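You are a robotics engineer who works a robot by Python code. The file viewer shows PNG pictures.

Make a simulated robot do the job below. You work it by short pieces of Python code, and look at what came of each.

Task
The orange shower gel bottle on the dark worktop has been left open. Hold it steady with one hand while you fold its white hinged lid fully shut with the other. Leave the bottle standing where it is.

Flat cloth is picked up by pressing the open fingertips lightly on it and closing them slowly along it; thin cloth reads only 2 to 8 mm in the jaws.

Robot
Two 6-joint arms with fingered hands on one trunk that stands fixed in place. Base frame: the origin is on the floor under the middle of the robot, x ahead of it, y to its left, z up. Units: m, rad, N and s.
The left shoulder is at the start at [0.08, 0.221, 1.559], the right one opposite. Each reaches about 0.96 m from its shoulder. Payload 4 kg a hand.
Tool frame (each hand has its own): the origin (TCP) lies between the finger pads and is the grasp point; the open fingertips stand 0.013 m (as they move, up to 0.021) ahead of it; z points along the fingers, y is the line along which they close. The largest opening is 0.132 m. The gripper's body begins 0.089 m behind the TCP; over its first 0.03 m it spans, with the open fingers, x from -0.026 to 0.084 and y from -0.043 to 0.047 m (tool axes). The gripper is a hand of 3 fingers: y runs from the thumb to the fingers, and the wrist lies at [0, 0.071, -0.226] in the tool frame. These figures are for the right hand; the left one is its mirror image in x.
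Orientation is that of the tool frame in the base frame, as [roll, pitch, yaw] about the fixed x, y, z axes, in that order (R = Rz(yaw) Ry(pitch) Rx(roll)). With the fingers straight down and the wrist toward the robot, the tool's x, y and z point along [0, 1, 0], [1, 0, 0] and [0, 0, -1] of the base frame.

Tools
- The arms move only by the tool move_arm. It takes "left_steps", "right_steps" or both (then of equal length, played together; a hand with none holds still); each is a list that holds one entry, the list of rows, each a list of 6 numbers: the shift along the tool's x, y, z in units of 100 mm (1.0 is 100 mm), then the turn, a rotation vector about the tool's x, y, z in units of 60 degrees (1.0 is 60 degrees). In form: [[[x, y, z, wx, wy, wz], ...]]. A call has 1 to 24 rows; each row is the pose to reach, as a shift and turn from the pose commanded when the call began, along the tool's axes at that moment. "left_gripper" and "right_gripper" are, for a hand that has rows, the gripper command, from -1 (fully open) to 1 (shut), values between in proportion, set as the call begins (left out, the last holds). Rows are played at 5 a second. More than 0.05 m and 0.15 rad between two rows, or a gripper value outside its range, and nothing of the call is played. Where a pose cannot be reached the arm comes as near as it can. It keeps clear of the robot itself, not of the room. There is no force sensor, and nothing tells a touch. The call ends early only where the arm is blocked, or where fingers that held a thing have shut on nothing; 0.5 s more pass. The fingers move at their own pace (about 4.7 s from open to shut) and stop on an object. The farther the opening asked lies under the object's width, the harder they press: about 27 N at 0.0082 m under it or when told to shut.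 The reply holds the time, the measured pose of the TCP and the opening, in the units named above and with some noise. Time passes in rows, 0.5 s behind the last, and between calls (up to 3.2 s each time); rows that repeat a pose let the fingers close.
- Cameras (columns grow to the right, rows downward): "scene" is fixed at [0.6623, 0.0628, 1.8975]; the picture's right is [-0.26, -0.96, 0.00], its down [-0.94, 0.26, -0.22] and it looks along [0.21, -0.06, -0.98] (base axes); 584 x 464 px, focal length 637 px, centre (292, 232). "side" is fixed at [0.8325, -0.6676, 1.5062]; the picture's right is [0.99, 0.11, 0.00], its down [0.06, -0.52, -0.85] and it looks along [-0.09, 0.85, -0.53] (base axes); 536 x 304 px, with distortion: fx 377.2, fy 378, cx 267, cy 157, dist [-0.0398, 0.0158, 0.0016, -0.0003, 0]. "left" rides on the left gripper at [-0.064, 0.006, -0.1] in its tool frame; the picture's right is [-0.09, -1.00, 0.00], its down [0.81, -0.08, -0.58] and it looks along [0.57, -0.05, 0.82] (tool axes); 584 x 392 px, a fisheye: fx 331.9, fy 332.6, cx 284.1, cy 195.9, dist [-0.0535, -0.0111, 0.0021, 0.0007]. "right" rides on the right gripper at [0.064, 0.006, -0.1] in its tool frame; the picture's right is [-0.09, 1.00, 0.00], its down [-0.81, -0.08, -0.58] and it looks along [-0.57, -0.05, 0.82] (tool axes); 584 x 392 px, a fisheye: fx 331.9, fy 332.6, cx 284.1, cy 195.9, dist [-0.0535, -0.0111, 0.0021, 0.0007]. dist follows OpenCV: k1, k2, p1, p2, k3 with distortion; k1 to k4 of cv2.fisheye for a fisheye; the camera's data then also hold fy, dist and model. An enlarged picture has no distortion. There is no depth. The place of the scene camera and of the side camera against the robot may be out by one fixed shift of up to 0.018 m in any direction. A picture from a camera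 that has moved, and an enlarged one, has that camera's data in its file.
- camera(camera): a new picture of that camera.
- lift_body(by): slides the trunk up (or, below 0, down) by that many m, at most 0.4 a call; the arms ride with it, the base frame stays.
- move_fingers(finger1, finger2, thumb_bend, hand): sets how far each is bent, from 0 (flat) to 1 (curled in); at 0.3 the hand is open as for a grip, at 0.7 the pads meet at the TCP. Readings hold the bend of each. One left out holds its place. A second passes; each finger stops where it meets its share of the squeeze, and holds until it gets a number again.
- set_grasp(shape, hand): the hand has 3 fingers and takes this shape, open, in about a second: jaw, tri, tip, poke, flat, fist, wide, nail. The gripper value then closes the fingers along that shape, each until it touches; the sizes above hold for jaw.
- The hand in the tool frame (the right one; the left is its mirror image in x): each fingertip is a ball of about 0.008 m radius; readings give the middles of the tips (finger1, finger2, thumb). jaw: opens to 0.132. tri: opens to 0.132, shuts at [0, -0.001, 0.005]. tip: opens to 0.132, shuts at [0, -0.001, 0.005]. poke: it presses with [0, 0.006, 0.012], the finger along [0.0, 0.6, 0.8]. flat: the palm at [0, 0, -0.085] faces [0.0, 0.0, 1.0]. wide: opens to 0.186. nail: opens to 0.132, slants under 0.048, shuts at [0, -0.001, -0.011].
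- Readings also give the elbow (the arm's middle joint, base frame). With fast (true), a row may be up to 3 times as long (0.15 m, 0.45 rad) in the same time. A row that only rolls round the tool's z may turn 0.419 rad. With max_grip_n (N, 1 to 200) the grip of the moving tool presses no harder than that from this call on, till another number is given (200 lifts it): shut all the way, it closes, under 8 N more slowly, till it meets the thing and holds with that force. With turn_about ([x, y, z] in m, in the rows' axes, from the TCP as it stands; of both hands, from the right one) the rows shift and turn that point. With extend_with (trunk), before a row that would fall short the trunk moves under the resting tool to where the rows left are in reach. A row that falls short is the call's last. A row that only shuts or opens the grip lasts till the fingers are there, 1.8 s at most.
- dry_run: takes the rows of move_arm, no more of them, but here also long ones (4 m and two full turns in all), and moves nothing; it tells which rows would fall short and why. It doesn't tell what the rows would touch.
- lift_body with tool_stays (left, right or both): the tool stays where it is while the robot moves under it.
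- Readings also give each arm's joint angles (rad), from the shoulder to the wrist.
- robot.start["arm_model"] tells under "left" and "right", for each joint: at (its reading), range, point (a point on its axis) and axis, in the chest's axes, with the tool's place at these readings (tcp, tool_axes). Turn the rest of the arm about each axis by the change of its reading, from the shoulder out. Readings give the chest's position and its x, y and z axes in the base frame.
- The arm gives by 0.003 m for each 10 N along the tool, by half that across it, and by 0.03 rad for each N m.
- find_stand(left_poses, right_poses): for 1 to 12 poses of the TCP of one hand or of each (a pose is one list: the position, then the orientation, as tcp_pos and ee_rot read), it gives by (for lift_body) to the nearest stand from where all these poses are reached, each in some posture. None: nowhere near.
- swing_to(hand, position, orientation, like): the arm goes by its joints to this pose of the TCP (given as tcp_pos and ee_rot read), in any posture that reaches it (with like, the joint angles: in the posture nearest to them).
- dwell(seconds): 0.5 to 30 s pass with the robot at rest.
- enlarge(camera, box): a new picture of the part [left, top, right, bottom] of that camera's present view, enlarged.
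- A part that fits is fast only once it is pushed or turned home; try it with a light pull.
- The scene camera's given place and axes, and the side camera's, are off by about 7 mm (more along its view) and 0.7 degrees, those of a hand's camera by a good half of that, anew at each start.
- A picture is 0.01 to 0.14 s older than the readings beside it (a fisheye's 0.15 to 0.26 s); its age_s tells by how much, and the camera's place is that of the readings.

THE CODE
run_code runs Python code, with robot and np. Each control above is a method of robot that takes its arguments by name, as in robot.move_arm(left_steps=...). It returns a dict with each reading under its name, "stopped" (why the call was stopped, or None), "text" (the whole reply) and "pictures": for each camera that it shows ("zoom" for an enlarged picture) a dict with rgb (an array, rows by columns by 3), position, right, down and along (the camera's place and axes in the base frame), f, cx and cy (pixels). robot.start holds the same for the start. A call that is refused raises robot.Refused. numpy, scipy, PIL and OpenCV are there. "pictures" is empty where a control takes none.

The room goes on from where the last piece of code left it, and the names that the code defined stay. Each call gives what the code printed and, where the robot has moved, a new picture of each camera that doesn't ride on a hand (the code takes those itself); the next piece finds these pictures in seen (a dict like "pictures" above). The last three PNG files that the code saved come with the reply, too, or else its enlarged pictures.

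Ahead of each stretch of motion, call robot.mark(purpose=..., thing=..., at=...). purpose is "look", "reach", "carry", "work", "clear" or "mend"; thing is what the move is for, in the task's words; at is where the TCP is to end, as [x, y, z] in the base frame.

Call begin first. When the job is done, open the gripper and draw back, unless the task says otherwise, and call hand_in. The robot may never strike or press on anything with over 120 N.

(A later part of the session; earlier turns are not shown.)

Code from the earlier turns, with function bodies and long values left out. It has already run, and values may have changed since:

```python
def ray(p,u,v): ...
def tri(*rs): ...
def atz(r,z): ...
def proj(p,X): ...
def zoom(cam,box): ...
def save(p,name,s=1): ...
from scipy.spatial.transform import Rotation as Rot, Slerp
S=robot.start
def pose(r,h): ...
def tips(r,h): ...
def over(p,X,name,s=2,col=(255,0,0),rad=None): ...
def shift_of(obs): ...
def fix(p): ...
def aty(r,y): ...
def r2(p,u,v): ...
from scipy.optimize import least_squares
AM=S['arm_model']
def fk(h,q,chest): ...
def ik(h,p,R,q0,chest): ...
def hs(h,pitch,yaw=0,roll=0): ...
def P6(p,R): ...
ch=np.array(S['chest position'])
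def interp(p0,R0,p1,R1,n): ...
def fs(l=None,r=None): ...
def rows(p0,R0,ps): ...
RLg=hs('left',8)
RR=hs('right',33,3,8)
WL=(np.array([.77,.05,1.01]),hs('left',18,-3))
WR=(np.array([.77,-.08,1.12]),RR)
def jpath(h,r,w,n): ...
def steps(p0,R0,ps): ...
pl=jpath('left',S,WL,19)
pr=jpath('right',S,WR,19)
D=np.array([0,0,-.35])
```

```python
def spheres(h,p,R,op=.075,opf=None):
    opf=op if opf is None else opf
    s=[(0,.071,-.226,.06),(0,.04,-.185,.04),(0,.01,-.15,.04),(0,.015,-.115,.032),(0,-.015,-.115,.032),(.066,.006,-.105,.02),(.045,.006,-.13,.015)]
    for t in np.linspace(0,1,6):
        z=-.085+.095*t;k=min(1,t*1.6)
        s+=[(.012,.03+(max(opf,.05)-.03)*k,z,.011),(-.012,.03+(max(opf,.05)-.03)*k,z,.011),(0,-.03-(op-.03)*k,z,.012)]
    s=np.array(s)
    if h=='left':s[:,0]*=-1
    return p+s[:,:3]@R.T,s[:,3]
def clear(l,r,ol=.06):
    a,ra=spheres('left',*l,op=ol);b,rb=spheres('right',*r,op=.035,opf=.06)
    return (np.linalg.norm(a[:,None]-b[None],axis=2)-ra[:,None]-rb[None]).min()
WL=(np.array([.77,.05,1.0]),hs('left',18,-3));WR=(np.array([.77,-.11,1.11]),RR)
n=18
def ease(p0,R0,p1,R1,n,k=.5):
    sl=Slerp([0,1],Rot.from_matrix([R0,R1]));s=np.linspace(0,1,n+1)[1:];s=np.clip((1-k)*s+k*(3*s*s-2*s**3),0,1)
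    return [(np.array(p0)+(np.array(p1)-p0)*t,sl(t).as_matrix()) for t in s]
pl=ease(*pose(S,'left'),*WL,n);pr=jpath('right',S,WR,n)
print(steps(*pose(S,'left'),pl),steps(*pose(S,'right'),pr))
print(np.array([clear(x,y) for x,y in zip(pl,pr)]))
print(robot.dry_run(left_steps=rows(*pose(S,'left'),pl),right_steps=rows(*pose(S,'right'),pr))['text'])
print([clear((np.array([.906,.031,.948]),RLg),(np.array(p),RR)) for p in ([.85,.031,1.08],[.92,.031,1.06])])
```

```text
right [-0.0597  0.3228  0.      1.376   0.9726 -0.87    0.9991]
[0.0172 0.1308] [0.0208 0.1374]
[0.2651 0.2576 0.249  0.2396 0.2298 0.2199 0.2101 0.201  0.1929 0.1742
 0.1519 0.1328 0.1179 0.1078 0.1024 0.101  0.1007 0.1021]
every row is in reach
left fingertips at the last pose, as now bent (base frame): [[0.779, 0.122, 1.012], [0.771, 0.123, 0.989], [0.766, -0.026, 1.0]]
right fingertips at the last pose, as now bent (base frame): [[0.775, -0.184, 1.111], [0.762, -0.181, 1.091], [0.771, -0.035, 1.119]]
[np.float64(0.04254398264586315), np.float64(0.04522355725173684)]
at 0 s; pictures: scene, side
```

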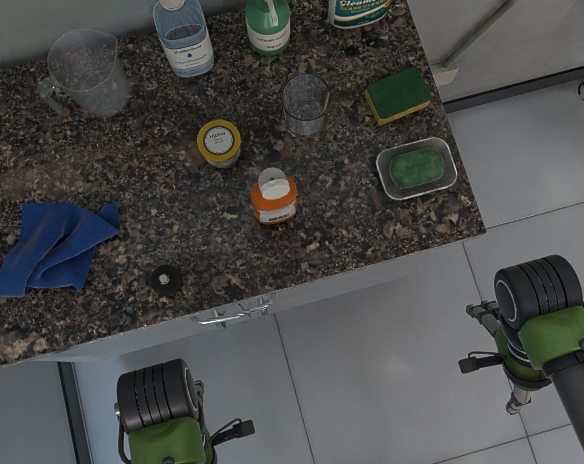

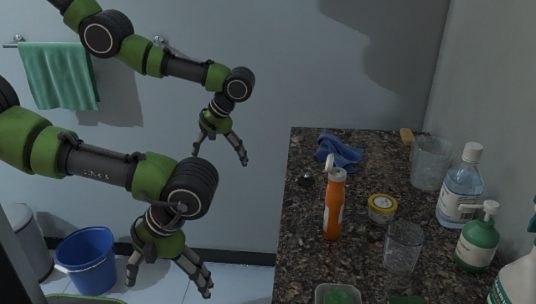

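```python
robot.mark(purpose='reach',thing='orange shower gel bottle',at=[float(x) for x in WL[0]])
r=robot.set_grasp(shape='poke',hand='right');print(r['text'])
r=robot.move_arm(left_steps=rows(*pose(S,'left'),pl),right_steps=rows(*pose(S,'right'),pr),left_gripper=-.5);print(r['text'])
cmd={'left':pl[-1],'right':pr[-1]}
L1=robot.camera(camera='left')['pictures']['left'];R1=robot.camera(camera='right')['pictures']['right']
K=np.array([[.914,.031,1.054],[.8996,.031,1.091],[.9009,.001,.8965],[.9009,.060,.8965],[.9002,.0017,.969],[.9002,.06,.969]])
over(L1,K,'1.png');over(R1,np.vstack([K,tips(r,'right')]),'2.png')
```

```text
clock: 1.6
left_tcp_pos: [0.6011, 0.222, 0.9422]
left_ee_rot: [-3.139, 0.0, 1.572]
left_gripper_width: 0.1321
left_shape: jaw
left_bend: [0.3, 0.3, 0.3]
left_fingertips: [[-0.0123, 0.0732, 0.0045], [0.0113, 0.0736, 0.0042], [0.0006, -0.075, 0.0045]]
left_joint angles: [0.0, 0.677, 0.0, 0.646, 0.0, -2.019, 0.0]
left_elbow: [0.3466, 0.22, 1.2902]
right_tcp_pos: [0.6014, -0.2214, 0.9425]
right_ee_rot: [-3.14, 0.0, 1.57]
right_gripper_width: 0.0001
right_shape: poke
right_bend: [0.75, 0.75, 0.77]
right_fingertips: [[0.0125, 0.013, -0.0204], [-0.0117, 0.0132, -0.019], [0.001, 0.024, -0.0131]]
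right_joint angles: [0.0, 0.677, 0.0, 0.649, 0.0, -2.023, 0.0]
right_elbow: [0.3426, -0.2214, 1.2888]
trunk travel left (down, up): [-0.812, 0.028]
chest position: [0.0057, 0.001, 1.5599]
chest axes: [[1.0, 0.0, -0.0036], [0.0, 1.0, 0.0], [0.0036, 0.0, 1.0]]
clock: 6.7
left_tcp_pos: [0.7651, 0.05, 1.003]
left_ee_rot: [3.132, 1.256, 3.08]
left_gripper_width: 0.0997
left_shape: jaw
left_bend: [0.4, 0.4, 0.39]
left_fingertips: [[-0.0113, 0.0568, 0.0051], [0.0119, 0.0567, 0.0048], [0.0004, -0.0582, 0.0046]]
left_joint angles: [-0.188, 0.368, 0.0, 0.864, 1.656, -0.569, -0.056]
left_elbow: [0.2495, 0.1896, 1.2203]
right_tcp_pos: [0.7666, -0.1098, 1.112]
right_ee_rot: [-2.937, -0.98, -0.194]
right_gripper_width: 0.0001
right_shape: poke
right_bend: [0.74, 0.74, 0.86]
right_fingertips: [[0.0124, 0.0152, -0.0242], [-0.0118, 0.0153, -0.0246], [0.0003, 0.0264, -0.0179]]
right_joint angles: [-0.063, 0.307, 0.0, 1.419, 0.958, -0.88, 1.019]
right_elbow: [0.2297, -0.2084, 1.2124]
left joints allow a turn about the tool's z of: [3.316, -0.873]
right joints allow a turn about the tool's z of: [1.047, -4.887]
trunk travel left (down, up): [-0.812, 0.028]
chest position: [0.0043, -0.0002, 1.5581]
chest axes: [[1.0, 0.0, -0.0028], [0.0, 1.0, 0.0001], [0.0028, -0.0001, 1.0]]
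at 7 s; pictures: scene, side, 1.png, 2.png
```

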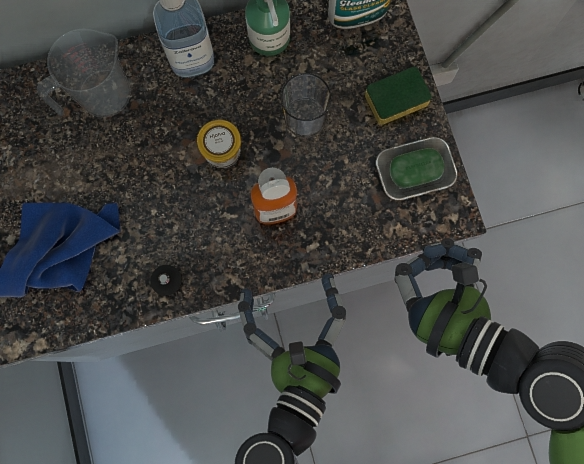

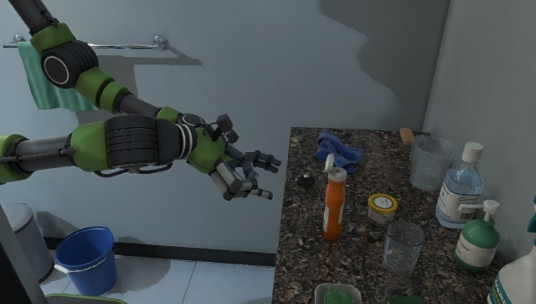

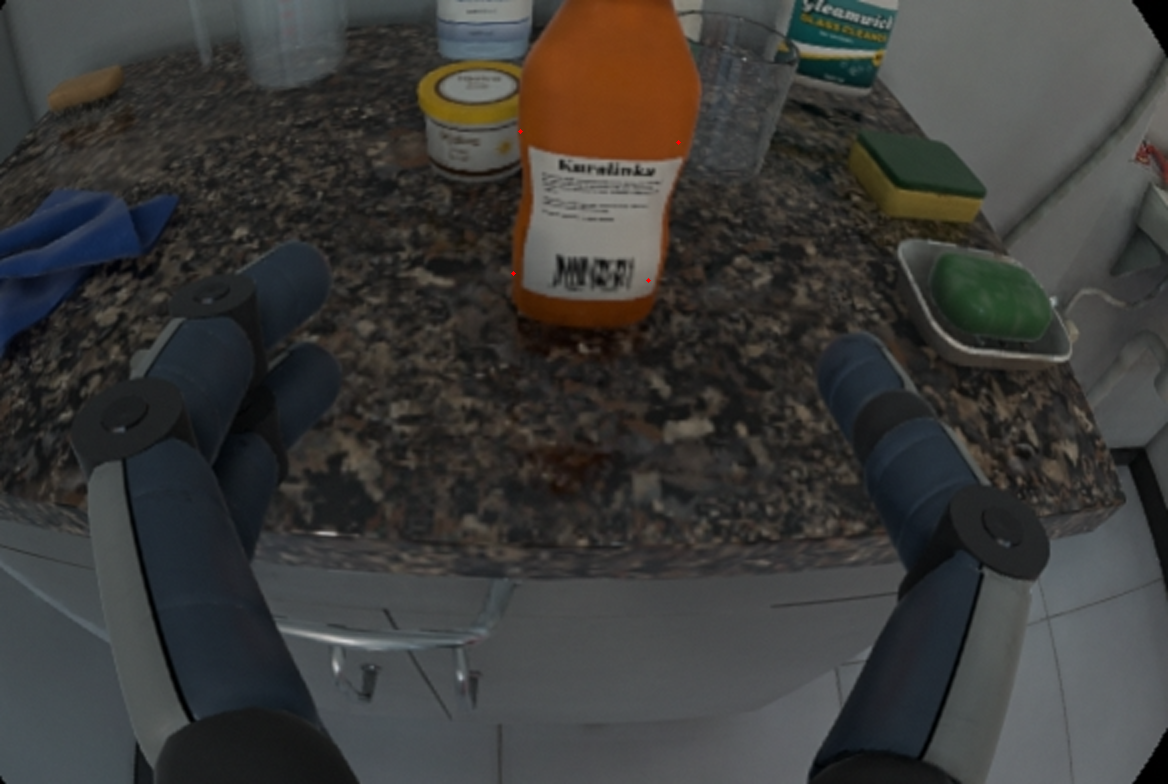

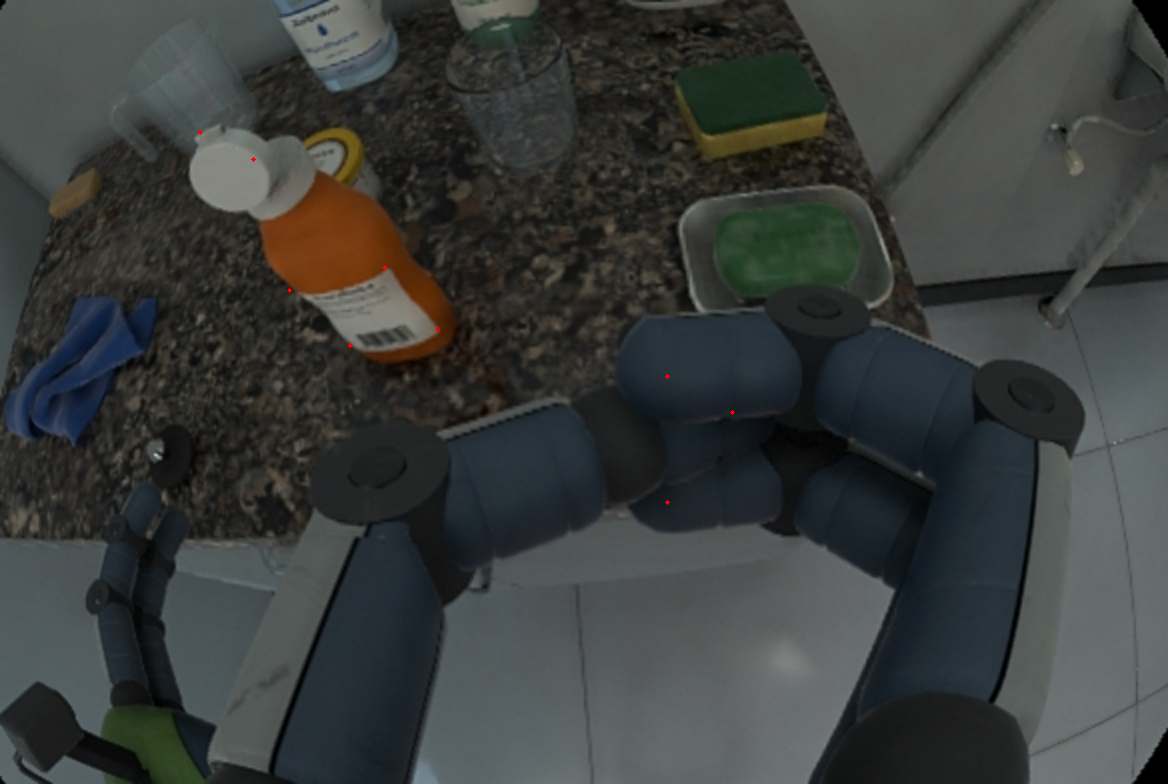

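```python
def brief(r):
    print('t',r['clock'],'stopped',r['stopped'])
    for h in ('left','right'):
        p,R=pose(r,h);print(h,p,'err',p-cmd[h][0],Rot.from_matrix(R@cmd[h][1].T).as_rotvec(),'w',r[h+'_gripper_width'],r[h+'_bend'],r[h+'_fingertips'],r[h+'_joint angles'])
robot.mark(purpose='mend',thing='right finger for the white hinged lid',at=[float(x) for x in WR[0]])
r=robot.move_fingers(finger1=.85,finger2=.6,thumb_bend=.5,hand='right');brief(r)
robot.mark(purpose='reach',thing='orange shower gel bottle',at=[float(x) for x in WL[0]])
r=robot.lift_body(by=-.35,tool_stays='both');print(r['text']);brief(r)
L2=robot.camera(camera='left')['pictures']['left'];R2=robot.camera(camera='right')['pictures']['right']
over(L2,np.vstack([K,tips(r,'left')]),'1.png');over(R2,np.vstack([K,tips(r,'right')]),'2.png')
```

```text
t 8.0 stopped None
left [0.7652 0.05   1.0032] err [-0.0048  0.      0.0032] [ 0.0029 -0.0015 -0.0001] w 0.0997 [0.4, 0.4, 0.39] [[-0.0113, 0.0568, 0.0051], [0.0119, 0.0567, 0.0048], [0.0004, -0.0582, 0.0046]] [-0.188, 0.368, 0.0, 0.864, 1.656, -0.569, -0.056]
right [ 0.7668 -0.1097  1.1121] err [-0.0032  0.0003  0.0021] [-0.0036  0.0007  0.0008] w 0.0025 [0.81, 0.8, 0.87] [[0.0119, -0.0059, -0.0133], [-0.0124, -0.0043, -0.0143], [-0.0003, 0.0055, -0.006]] [-0.063, 0.307, 0.0, 1.419, 0.958, -0.88, 1.019]
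clock: 13.7
left_tcp_pos: [0.7664, 0.0482, 1.004]
left_ee_rot: [3.132, 1.256, 3.08]
left_gripper_width: 0.0997
left_shape: jaw
left_bend: [0.4, 0.4, 0.39]
left_fingertips: [[-0.0113, 0.0568, 0.0051], [0.0119, 0.0567, 0.0048], [0.0004, -0.0582, 0.0046]]
left_joint angles: [-0.19, 0.435, 0.0, 1.824, 0.654, -1.073, 1.265]
left_elbow: [0.268, 0.1813, 0.8868]
right_tcp_pos: [0.7665, -0.1095, 1.1123]
right_ee_rot: [-2.937, -0.98, -0.194]
right_gripper_width: 0.0028
right_shape: fingers
right_bend: [0.83, 0.81, 0.89]
right_fingertips: [[0.0125, -0.0132, -0.013], [-0.0118, -0.0096, -0.0103], [-0.0003, -0.0018, -0.0035]]
right_joint angles: [-0.063, 0.733, 0.0, 1.85, 0.684, -1.489, 1.689]
right_elbow: [0.3602, -0.2018, 0.9606]
trunk travel left (down, up): [-0.462, 0.378]
chest position: [0.004, 0.0002, 1.212]
chest axes: [[1.0, 0.0, -0.0034], [0.0, 1.0, 0.0002], [0.0034, -0.0002, 1.0]]
t 13.7 stopped None
left [0.7664 0.0482 1.004 ] err [-0.0036 -0.0018  0.004 ] [ 0.003   0.0005 -0.0001] w 0.0997 [0.4, 0.4, 0.39] [[-0.0113, 0.0568, 0.0051], [0.0119, 0.0567, 0.0048], [0.0004, -0.0582, 0.0046]] [-0.19, 0.435, 0.0, 1.824, 0.654, -1.073, 1.265]
right [ 0.7665 -0.1095  1.1123] err [-0.0035  0.0005  0.0023] [-0.0036  0.0007  0.0008] w 0.0028 [0.83, 0.81, 0.89] [[0.0125, -0.0132, -0.013], [-0.0118, -0.0096, -0.0103], [-0.0003, -0.0018, -0.0035]] [-0.063, 0.733, 0.0, 1.85, 0.684, -1.489, 1.689]
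at 14 s; pictures: scene, side, 1.png, 2.png
```

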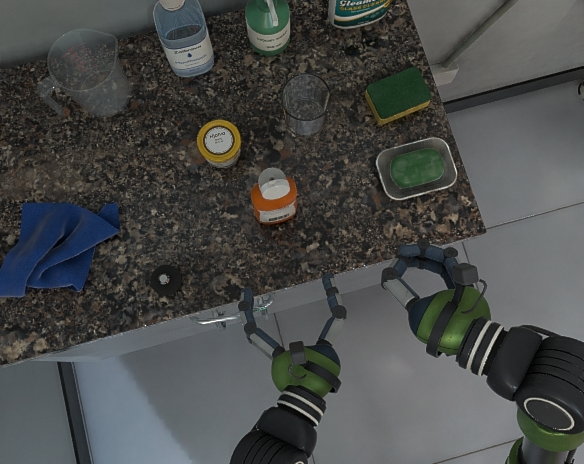

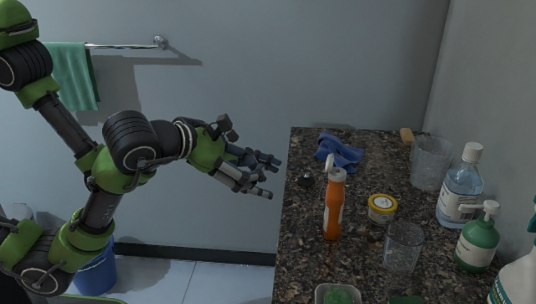

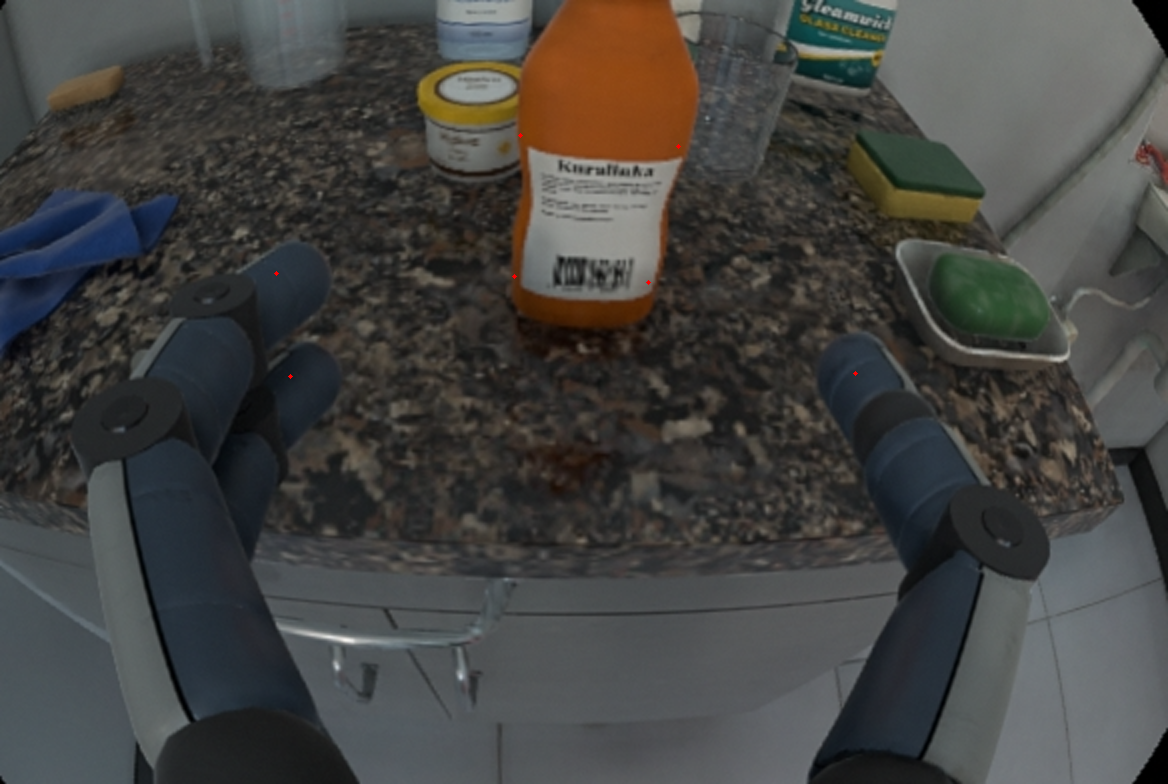

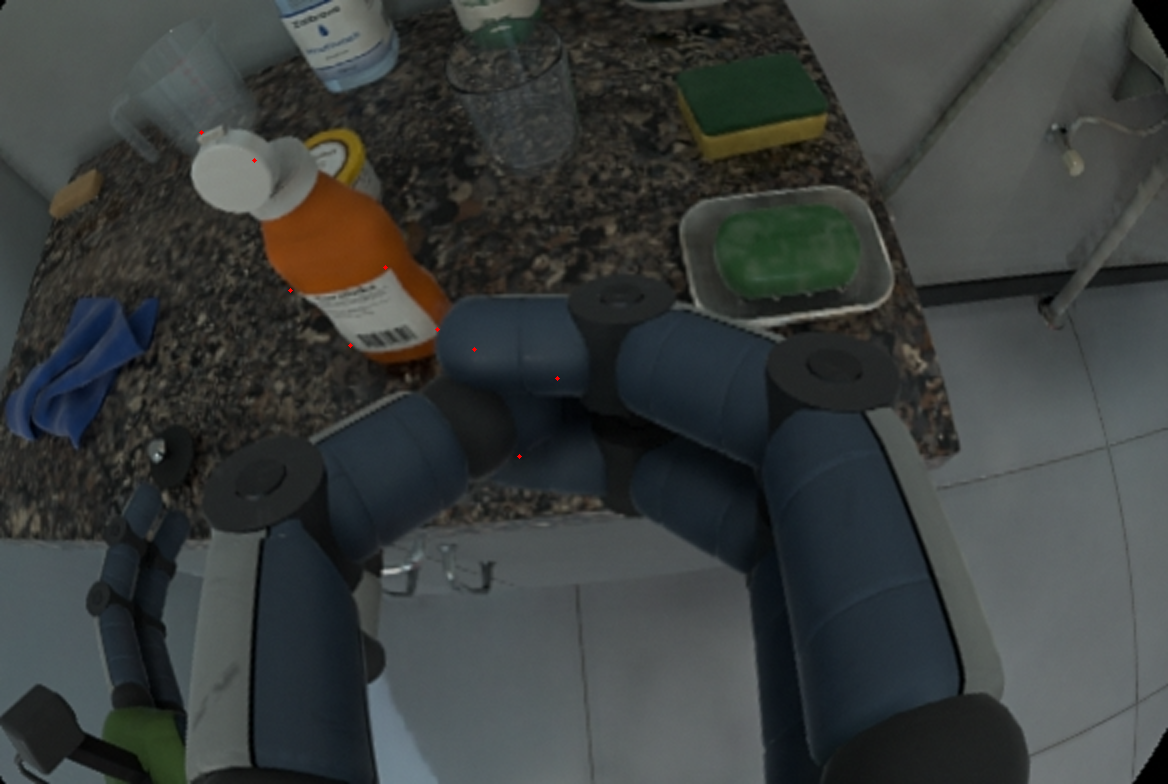

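```python
robot.mark(purpose='mend',thing='right hand, thumb caught between the fingers',at=[float(x) for x in pose(r,'right')[0]])
r=robot.set_grasp(shape='jaw',hand='right');print(r['text'])
R2=robot.camera(camera='right')['pictures']['right']
over(R2,np.vstack([K,tips(r,'right')]),'2.png')
```

```text
clock: 14.6
left_tcp_pos: [0.7663, 0.0482, 1.0037]
left_ee_rot: [3.132, 1.256, 3.08]
left_gripper_width: 0.0997
left_shape: jaw
left_bend: [0.4, 0.4, 0.39]
left_fingertips: [[-0.0113, 0.0568, 0.0051], [0.0119, 0.0567, 0.0048], [0.0004, -0.0582, 0.0046]]
left_joint angles: [-0.19, 0.433, 0.0, 1.824, 0.654, -1.073, 1.265]
left_elbow: [0.2676, 0.1812, 0.8898]
right_tcp_pos: [0.7662, -0.1078, 1.1126]
right_ee_rot: [-2.937, -0.98, -0.194]
right_gripper_width: 0.1319
right_shape: jaw
right_bend: [0.32, 0.33, 0.16]
right_fingertips: [[0.0117, 0.07, 0.007], [-0.0125, 0.0683, 0.0078], [0.0005, -0.0662, 0.0091]]
right_joint angles: [-0.065, 0.733, 0.0, 1.848, 0.684, -1.489, 1.689]
right_elbow: [0.3602, -0.2018, 0.9606]
trunk travel left (down, up): [-0.462, 0.378]
chest position: [0.0039, 0.0002, 1.2121]
chest axes: [[1.0, 0.0, -0.0033], [0.0, 1.0, 0.0002], [0.0033, -0.0002, 1.0]]
at 15 s; pictures: scene, side, 2.png
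```

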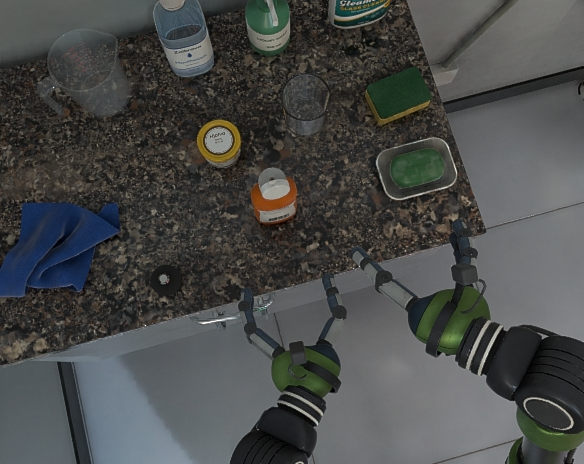

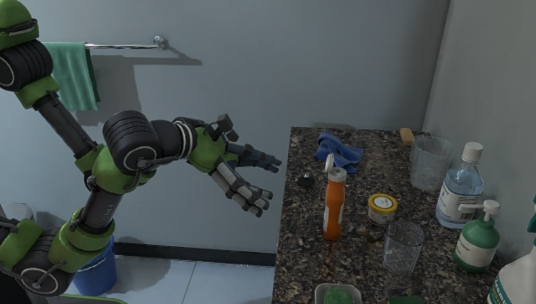

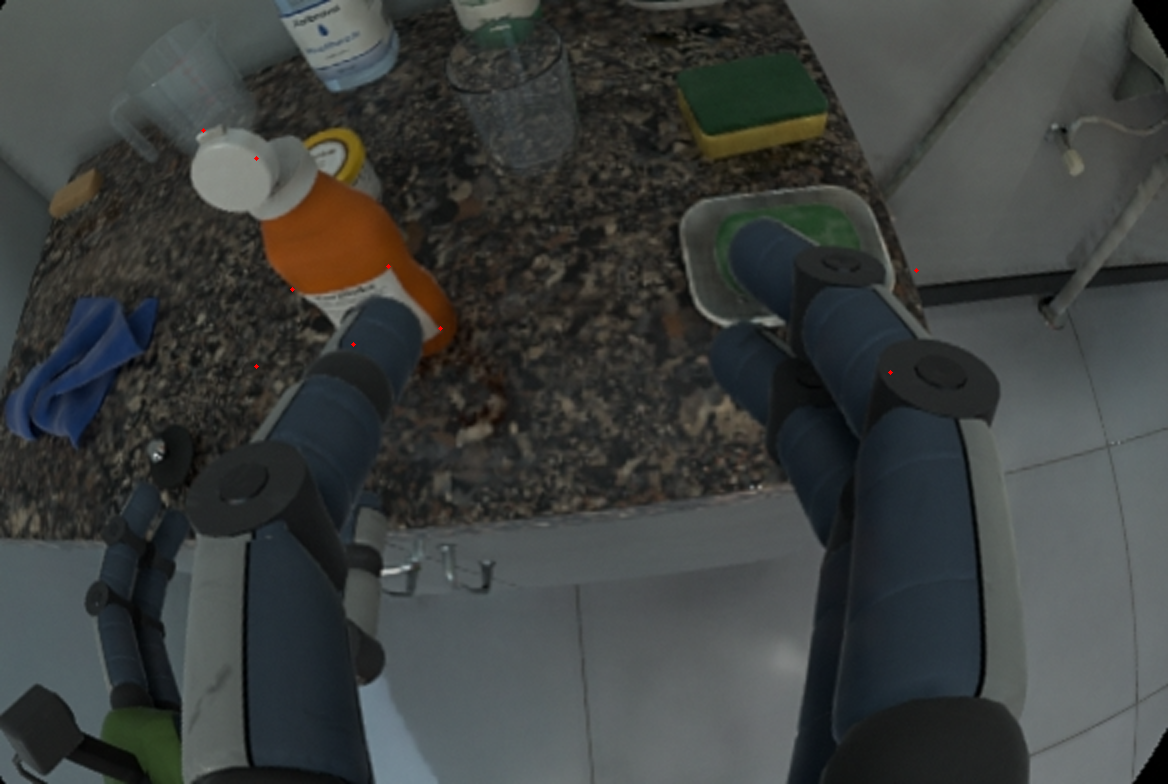

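```python
cmd={'left':(np.array([.7658,.0490,1.0035]),pose(r,'left')[1]),'right':(np.array([.7665,-.1090,1.1123]),pose(r,'right')[1])}
F2=np.array([-.012,.015,.005])
def bez(c,pts,R1,n,k=.6,rot_end=1.):
    p0,R0=c;P=np.array([p0]+[np.array(x,float) for x in pts]);sl=Slerp([0,1],Rot.from_matrix([R0,R1]));out=[]
    for s in np.linspace(0,1,n+1)[1:]:
        s=min(1,(1-k)*s+k*(3*s*s-2*s**3));Q=P.copy()
        while len(Q)>1:Q=Q[:-1]*(1-s)+Q[1:]*s
        out.append((Q[0],sl(min(1,s/rot_end)).as_matrix()))
    return out
def go(left=None,right=None,dry=False,**kw):
    k={}
    for h,ps in (('left',left),('right',right)):
        if ps is not None:k[h+'_steps']=rows(*cmd[h],ps)
    if dry:return robot.dry_run(**k)['text']
    r=robot.move_arm(**k,**kw)
    for h,ps in (('left',left),('right',right)):
        if ps is not None:cmd[h]=ps[-1]
    brief(r);return r
GL=np.array([.910,.0305,.946]);PR=np.array([.858,.030,1.082])-RR@F2
pl=bez(cmd['left'],[[.81,.030,.962],[.85,.0305,.950],GL],RLg,12,rot_end=.7)
pr=bez(cmd['right'],[[.80,.0,1.11],PR],RR,12)
print(np.array([clear(x,y) for x,y in zip(pl,pr)]))
t=go(pl,pr,dry=True);print(t)
if t.startswith('every row'):
    robot.mark(purpose='reach',thing='orange shower gel bottle',at=GL.tolist())
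    r=go(pl,pr,right_gripper=.78)
    L3=robot.camera(camera='left')['pictures']['left'];R3=robot.camera(camera='right')['pictures']['right']
    over(L3,np.vstack([K,tips(r,'left')]),'1.png');over(R3,np.vstack([K,tips(r,'right')]),'2.png')
    z=fix(zoom('side',[275,130,385,245]));over(z,np.vstack([K,tips(r,'left'),tips(r,'right')]),'3.png')
```

```text
[0.0987 0.0946 0.0816 0.071  0.0646 0.0625 0.063  0.0651 0.0651 0.0625
 0.0565 0.0526]
every row is in reach
left fingertips at the last pose, as now bent (base frame): [[0.917, 0.087, 0.956], [0.914, 0.087, 0.933], [0.915, -0.028, 0.945]]
right fingertips at the last pose, as now bent (base frame): [[0.871, -0.027, 1.095], [0.859, -0.024, 1.074], [0.869, 0.109, 1.1]]
t 17.6 stopped None
left [0.9105 0.0314 0.9447] err [ 0.0005  0.0009 -0.0013] [-0.0044 -0.0029 -0.0037] w 0.0997 [0.4, 0.4, 0.39] [[-0.0113, 0.0568, 0.0051], [0.0119, 0.0567, 0.0048], [0.0004, -0.0582, 0.0046]] [-0.195, 0.703, 0.0, 1.059, 1.072, -0.586, 0.611]
right [0.86   0.0427 1.097 ] err [-0.0007 -0.0006  0.0006] [ 0.0059 -0.0002  0.0019] w 0.0131 [0.66, 0.66, 0.66] [[0.0118, 0.0152, 0.0056], [-0.0119, 0.0151, 0.0057], [0.0001, -0.0161, 0.0034]] [-0.302, 0.946, 0.0, 1.323, 0.517, -1.138, 1.646]
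at 18 s; pictures: scene, side, 1.png, 2.png, 3.png
```

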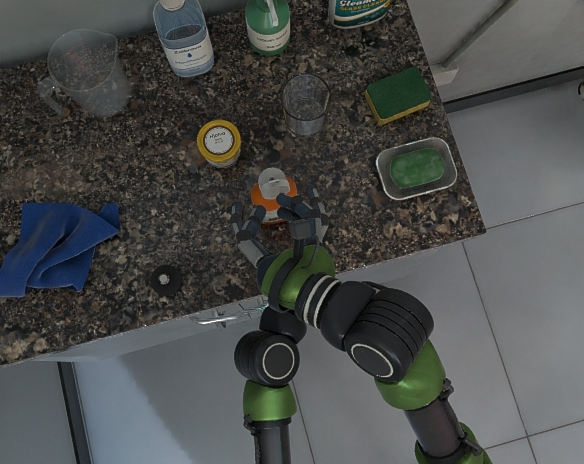

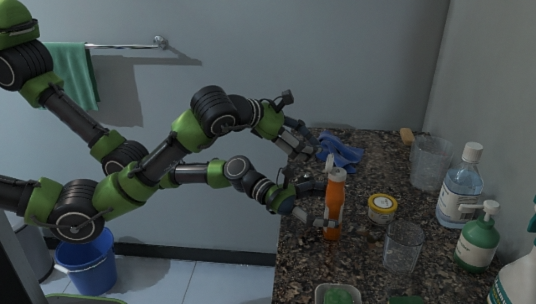

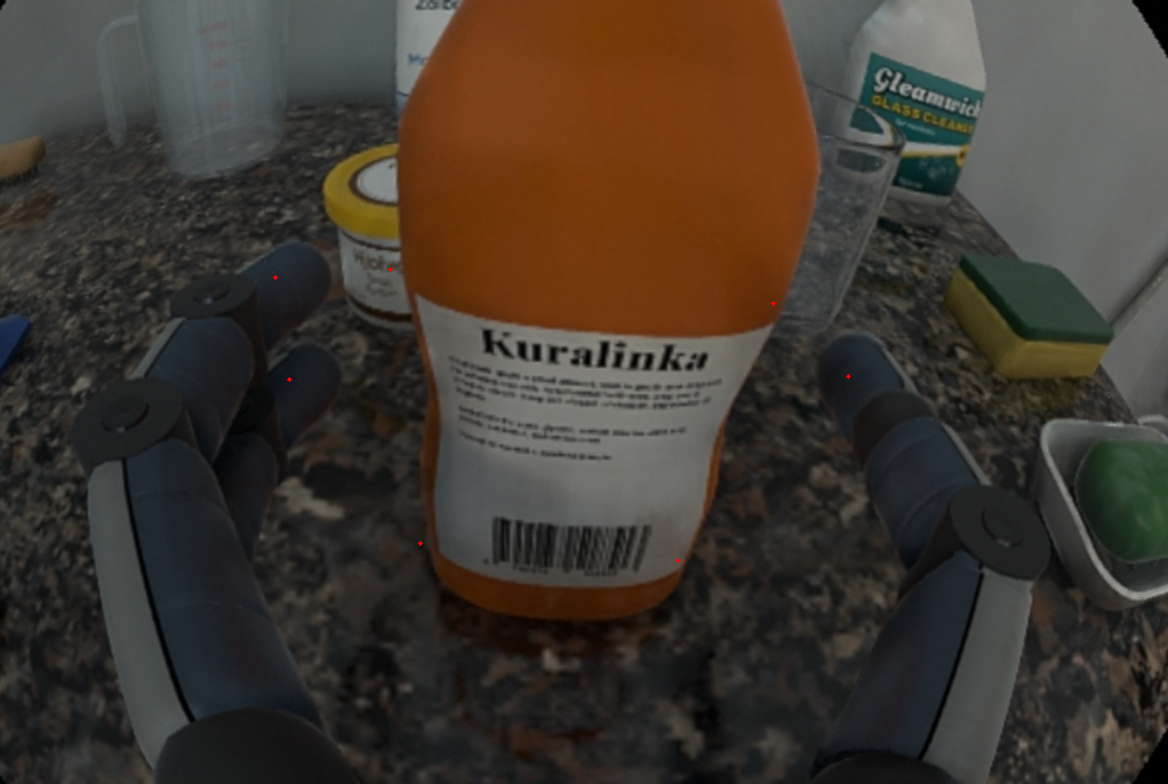

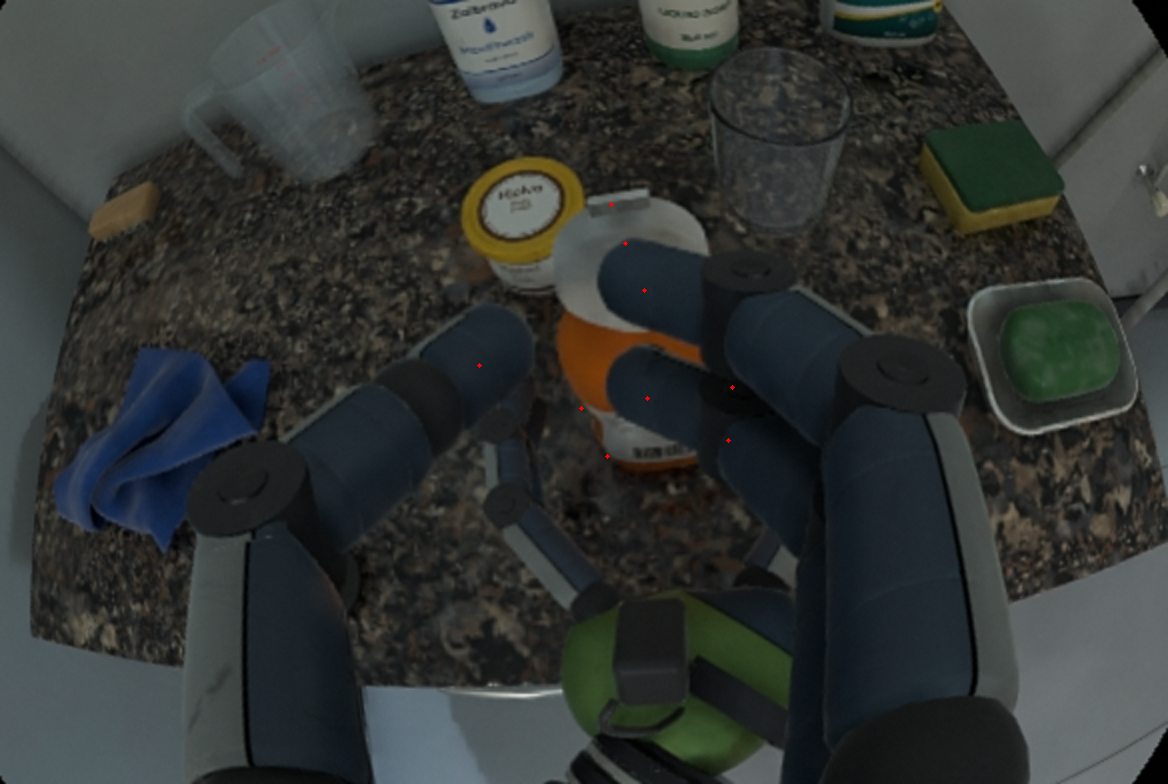

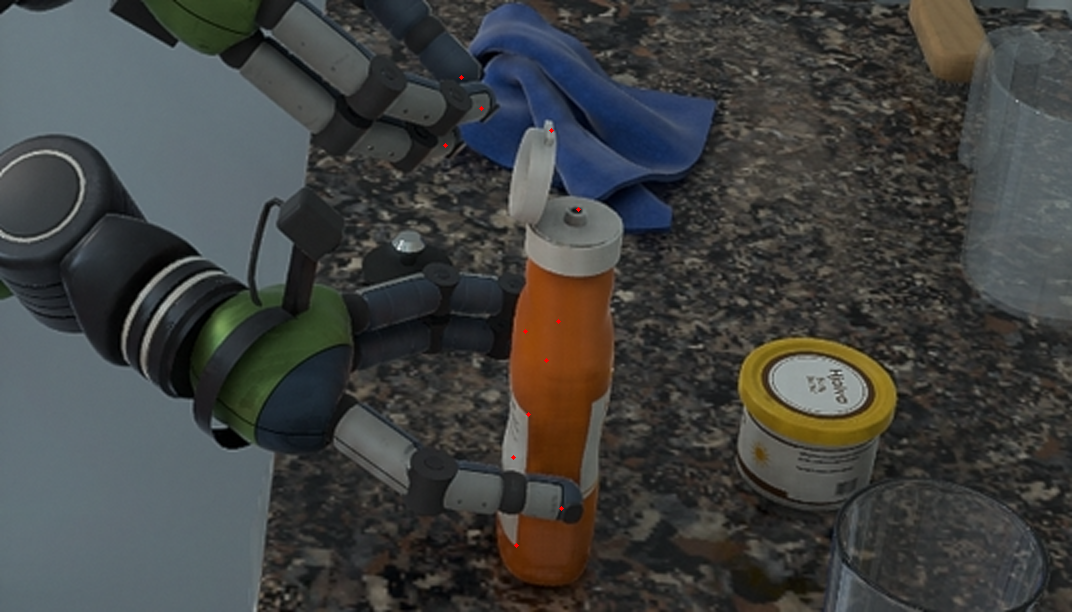

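```python
robot.mark(purpose='work',thing='hold the orange shower gel bottle steady',at=GL.tolist())
r=go([cmd['left']]*2,left_gripper=1,max_grip_n=12)
L4=robot.camera(camera='left')['pictures']['left']
over(L4,np.vstack([K,tips(r,'left')]),'1.png')
z=fix(zoom('scene',[225,155,335,245]));over(z,np.vstack([K[:2],tips(r,'left'),tips(r,'right')]),'2.png')
z=fix(zoom('side',[275,130,385,245]));over(z,np.vstack([K,tips(r,'left'),tips(r,'right')]),'3.png')
```

```text
t 20.1 stopped None
left [0.9108 0.031  0.9446] err [ 0.0008  0.0005 -0.0014] [-0.0001 -0.0038 -0.0012] w 0.0576 [0.53, 0.54, 0.51] [[-0.0127, 0.036, 0.0047], [0.0123, 0.0349, 0.0047], [-0.0008, -0.0388, 0.0034]] [-0.195, 0.705, 0.0, 1.058, 1.072, -0.586, 0.611]
right [0.8603 0.0423 1.097 ] err [-0.0004 -0.001   0.0006] [ 0.0061 -0.0023  0.0017] w 0.0134 [0.66, 0.66, 0.66] [[0.0118, 0.0152, 0.0056], [-0.0119, 0.0151, 0.0057], [0.0001, -0.0161, 0.0034]] [-0.302, 0.946, 0.0, 1.323, 0.517, -1.138, 1.644]
at 20 s; pictures: scene, side, 1.png, 2.png, 3.png
```

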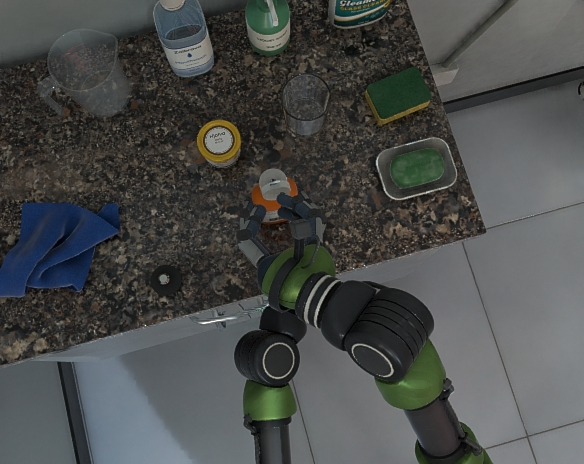

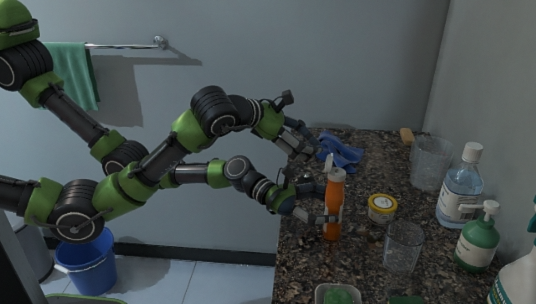

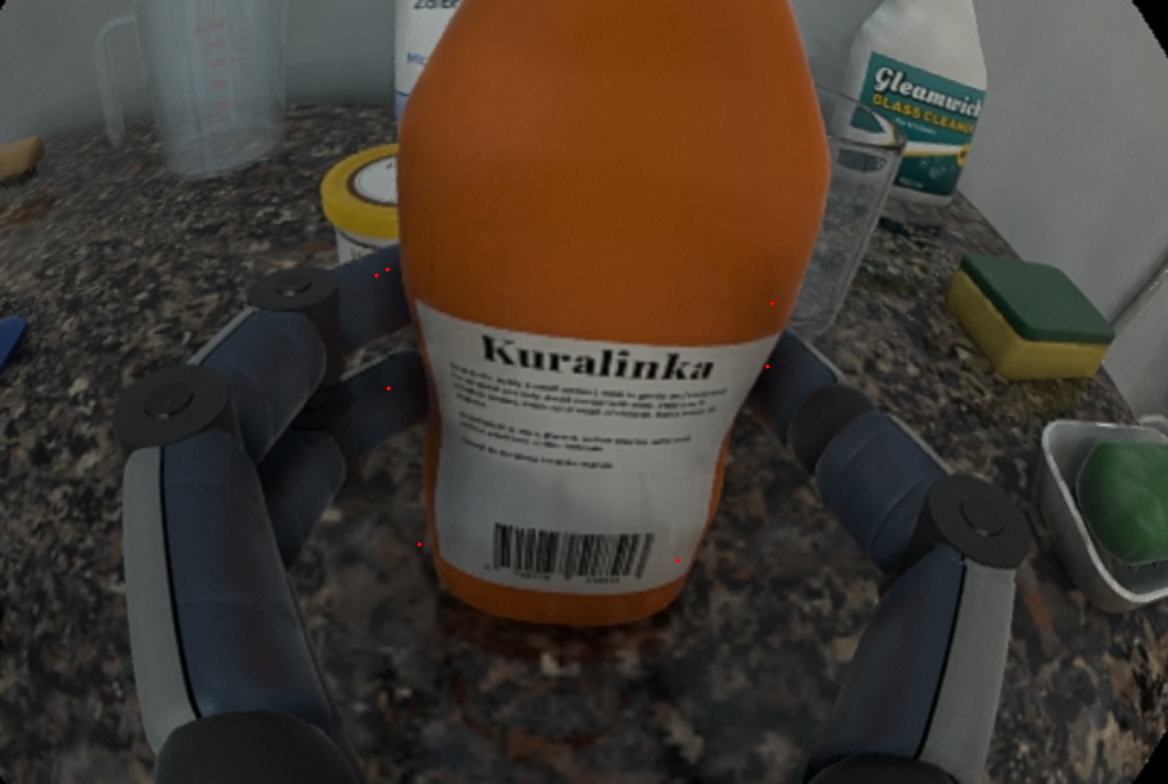

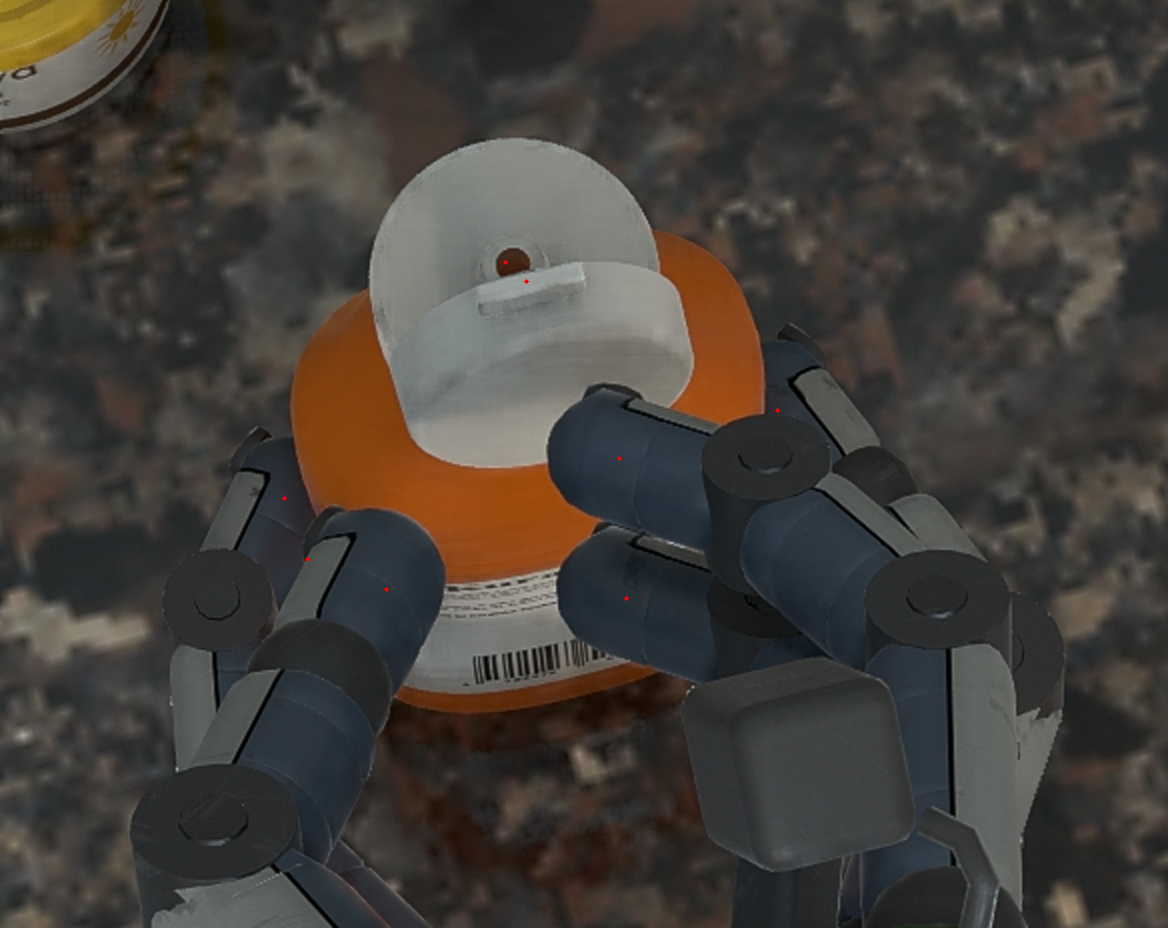

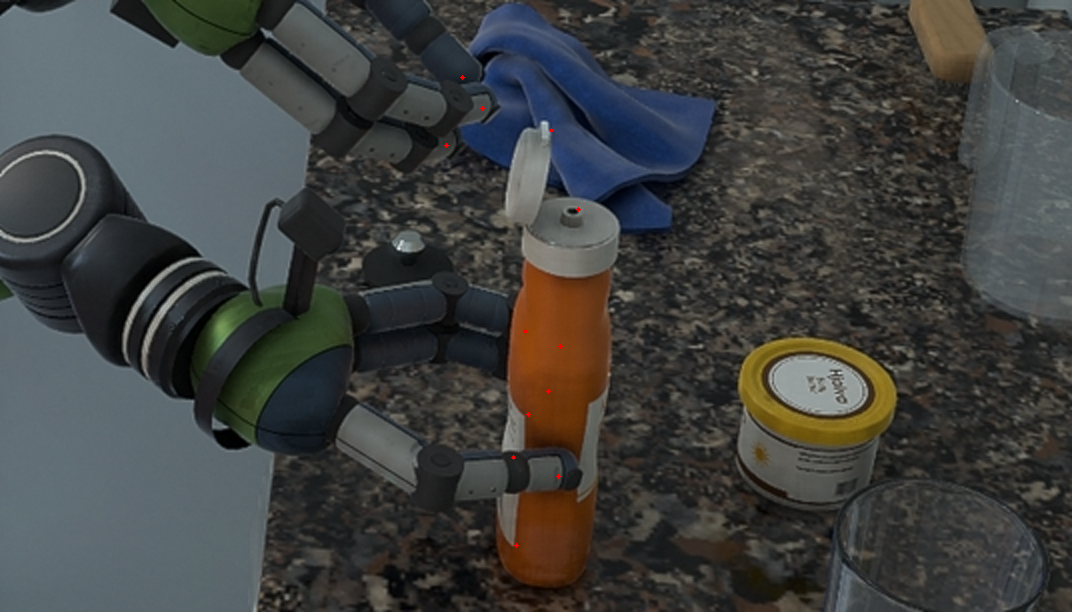

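```python
H=np.array([.893,.0315,1.048])
def lidpt(th,rr,n=.0185):
    t=np.radians(th);return H+np.array([rr*np.cos(t)-n*np.sin(t),0,rr*np.sin(t)+n*np.cos(t)])
pts=[np.array([.865,.0305,1.0815]),np.array([.873,.031,1.081])]+[lidpt(th,.0265+.004*th/80) for th in (80,70,60,50,40,31,22,14,7,2)]+[lidpt(0,.0265,.017),lidpt(0,.0265,.0155)]
pr=[(p-RR@F2,RR) for p in pts]
t=go(right=pr,dry=True);print(t)
if t.startswith('every row'):
    robot.mark(purpose='work',thing='fold the white hinged lid shut',at=pr[-1][0].tolist())
    r=go(right=pr);print(tips(r,'right'))
    R4=robot.camera(camera='right')['pictures']['right'];over(R4,None,'1.png')
    z=fix(zoom('scene',[235,145,325,225]));over(z,np.vstack([K[:1],tips(r,'right')]),'2.png')
    z=fix(zoom('side',[316,150,356,186]));over(z,np.vstack([K[:1],tips(r,'right')]),'3.png')
```

```text
every row is in reach
right fingertips at the last pose, as now bent (base frame): [[0.932, 0.029, 1.084], [0.919, 0.031, 1.064], [0.925, 0.061, 1.078]]
t 23.9 stopped None
left [0.9102 0.0309 0.9447] err [ 0.0002  0.0004 -0.0013] [-0.0001 -0.0038 -0.0012] w 0.0576 [0.53, 0.54, 0.51] [[-0.0127, 0.036, 0.0047], [0.0123, 0.0349, 0.0047], [-0.0008, -0.0388, 0.0034]] [-0.195, 0.703, 0.0, 1.065, 1.066, -0.588, 0.618]
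right [0.9208 0.0441 1.0779] err [-0.0014 -0.0007 -0.    ] [ 0.0061 -0.0023  0.0017] w 0.0134 [0.66, 0.66, 0.66] [[0.0118, 0.0152, 0.0056], [-0.0119, 0.0151, 0.0057], [0.0001, -0.0161, 0.0034]] [-0.278, 1.089, 0.0, 0.96, 0.607, -0.962, 1.491]
[[0.9316 0.0279 1.0828]
 [0.9188 0.0308 1.0631]
 [0.9241 0.0602 1.0781]]
at 24 s; pictures: scene, side, 1.png, 2.png, 3.png
```

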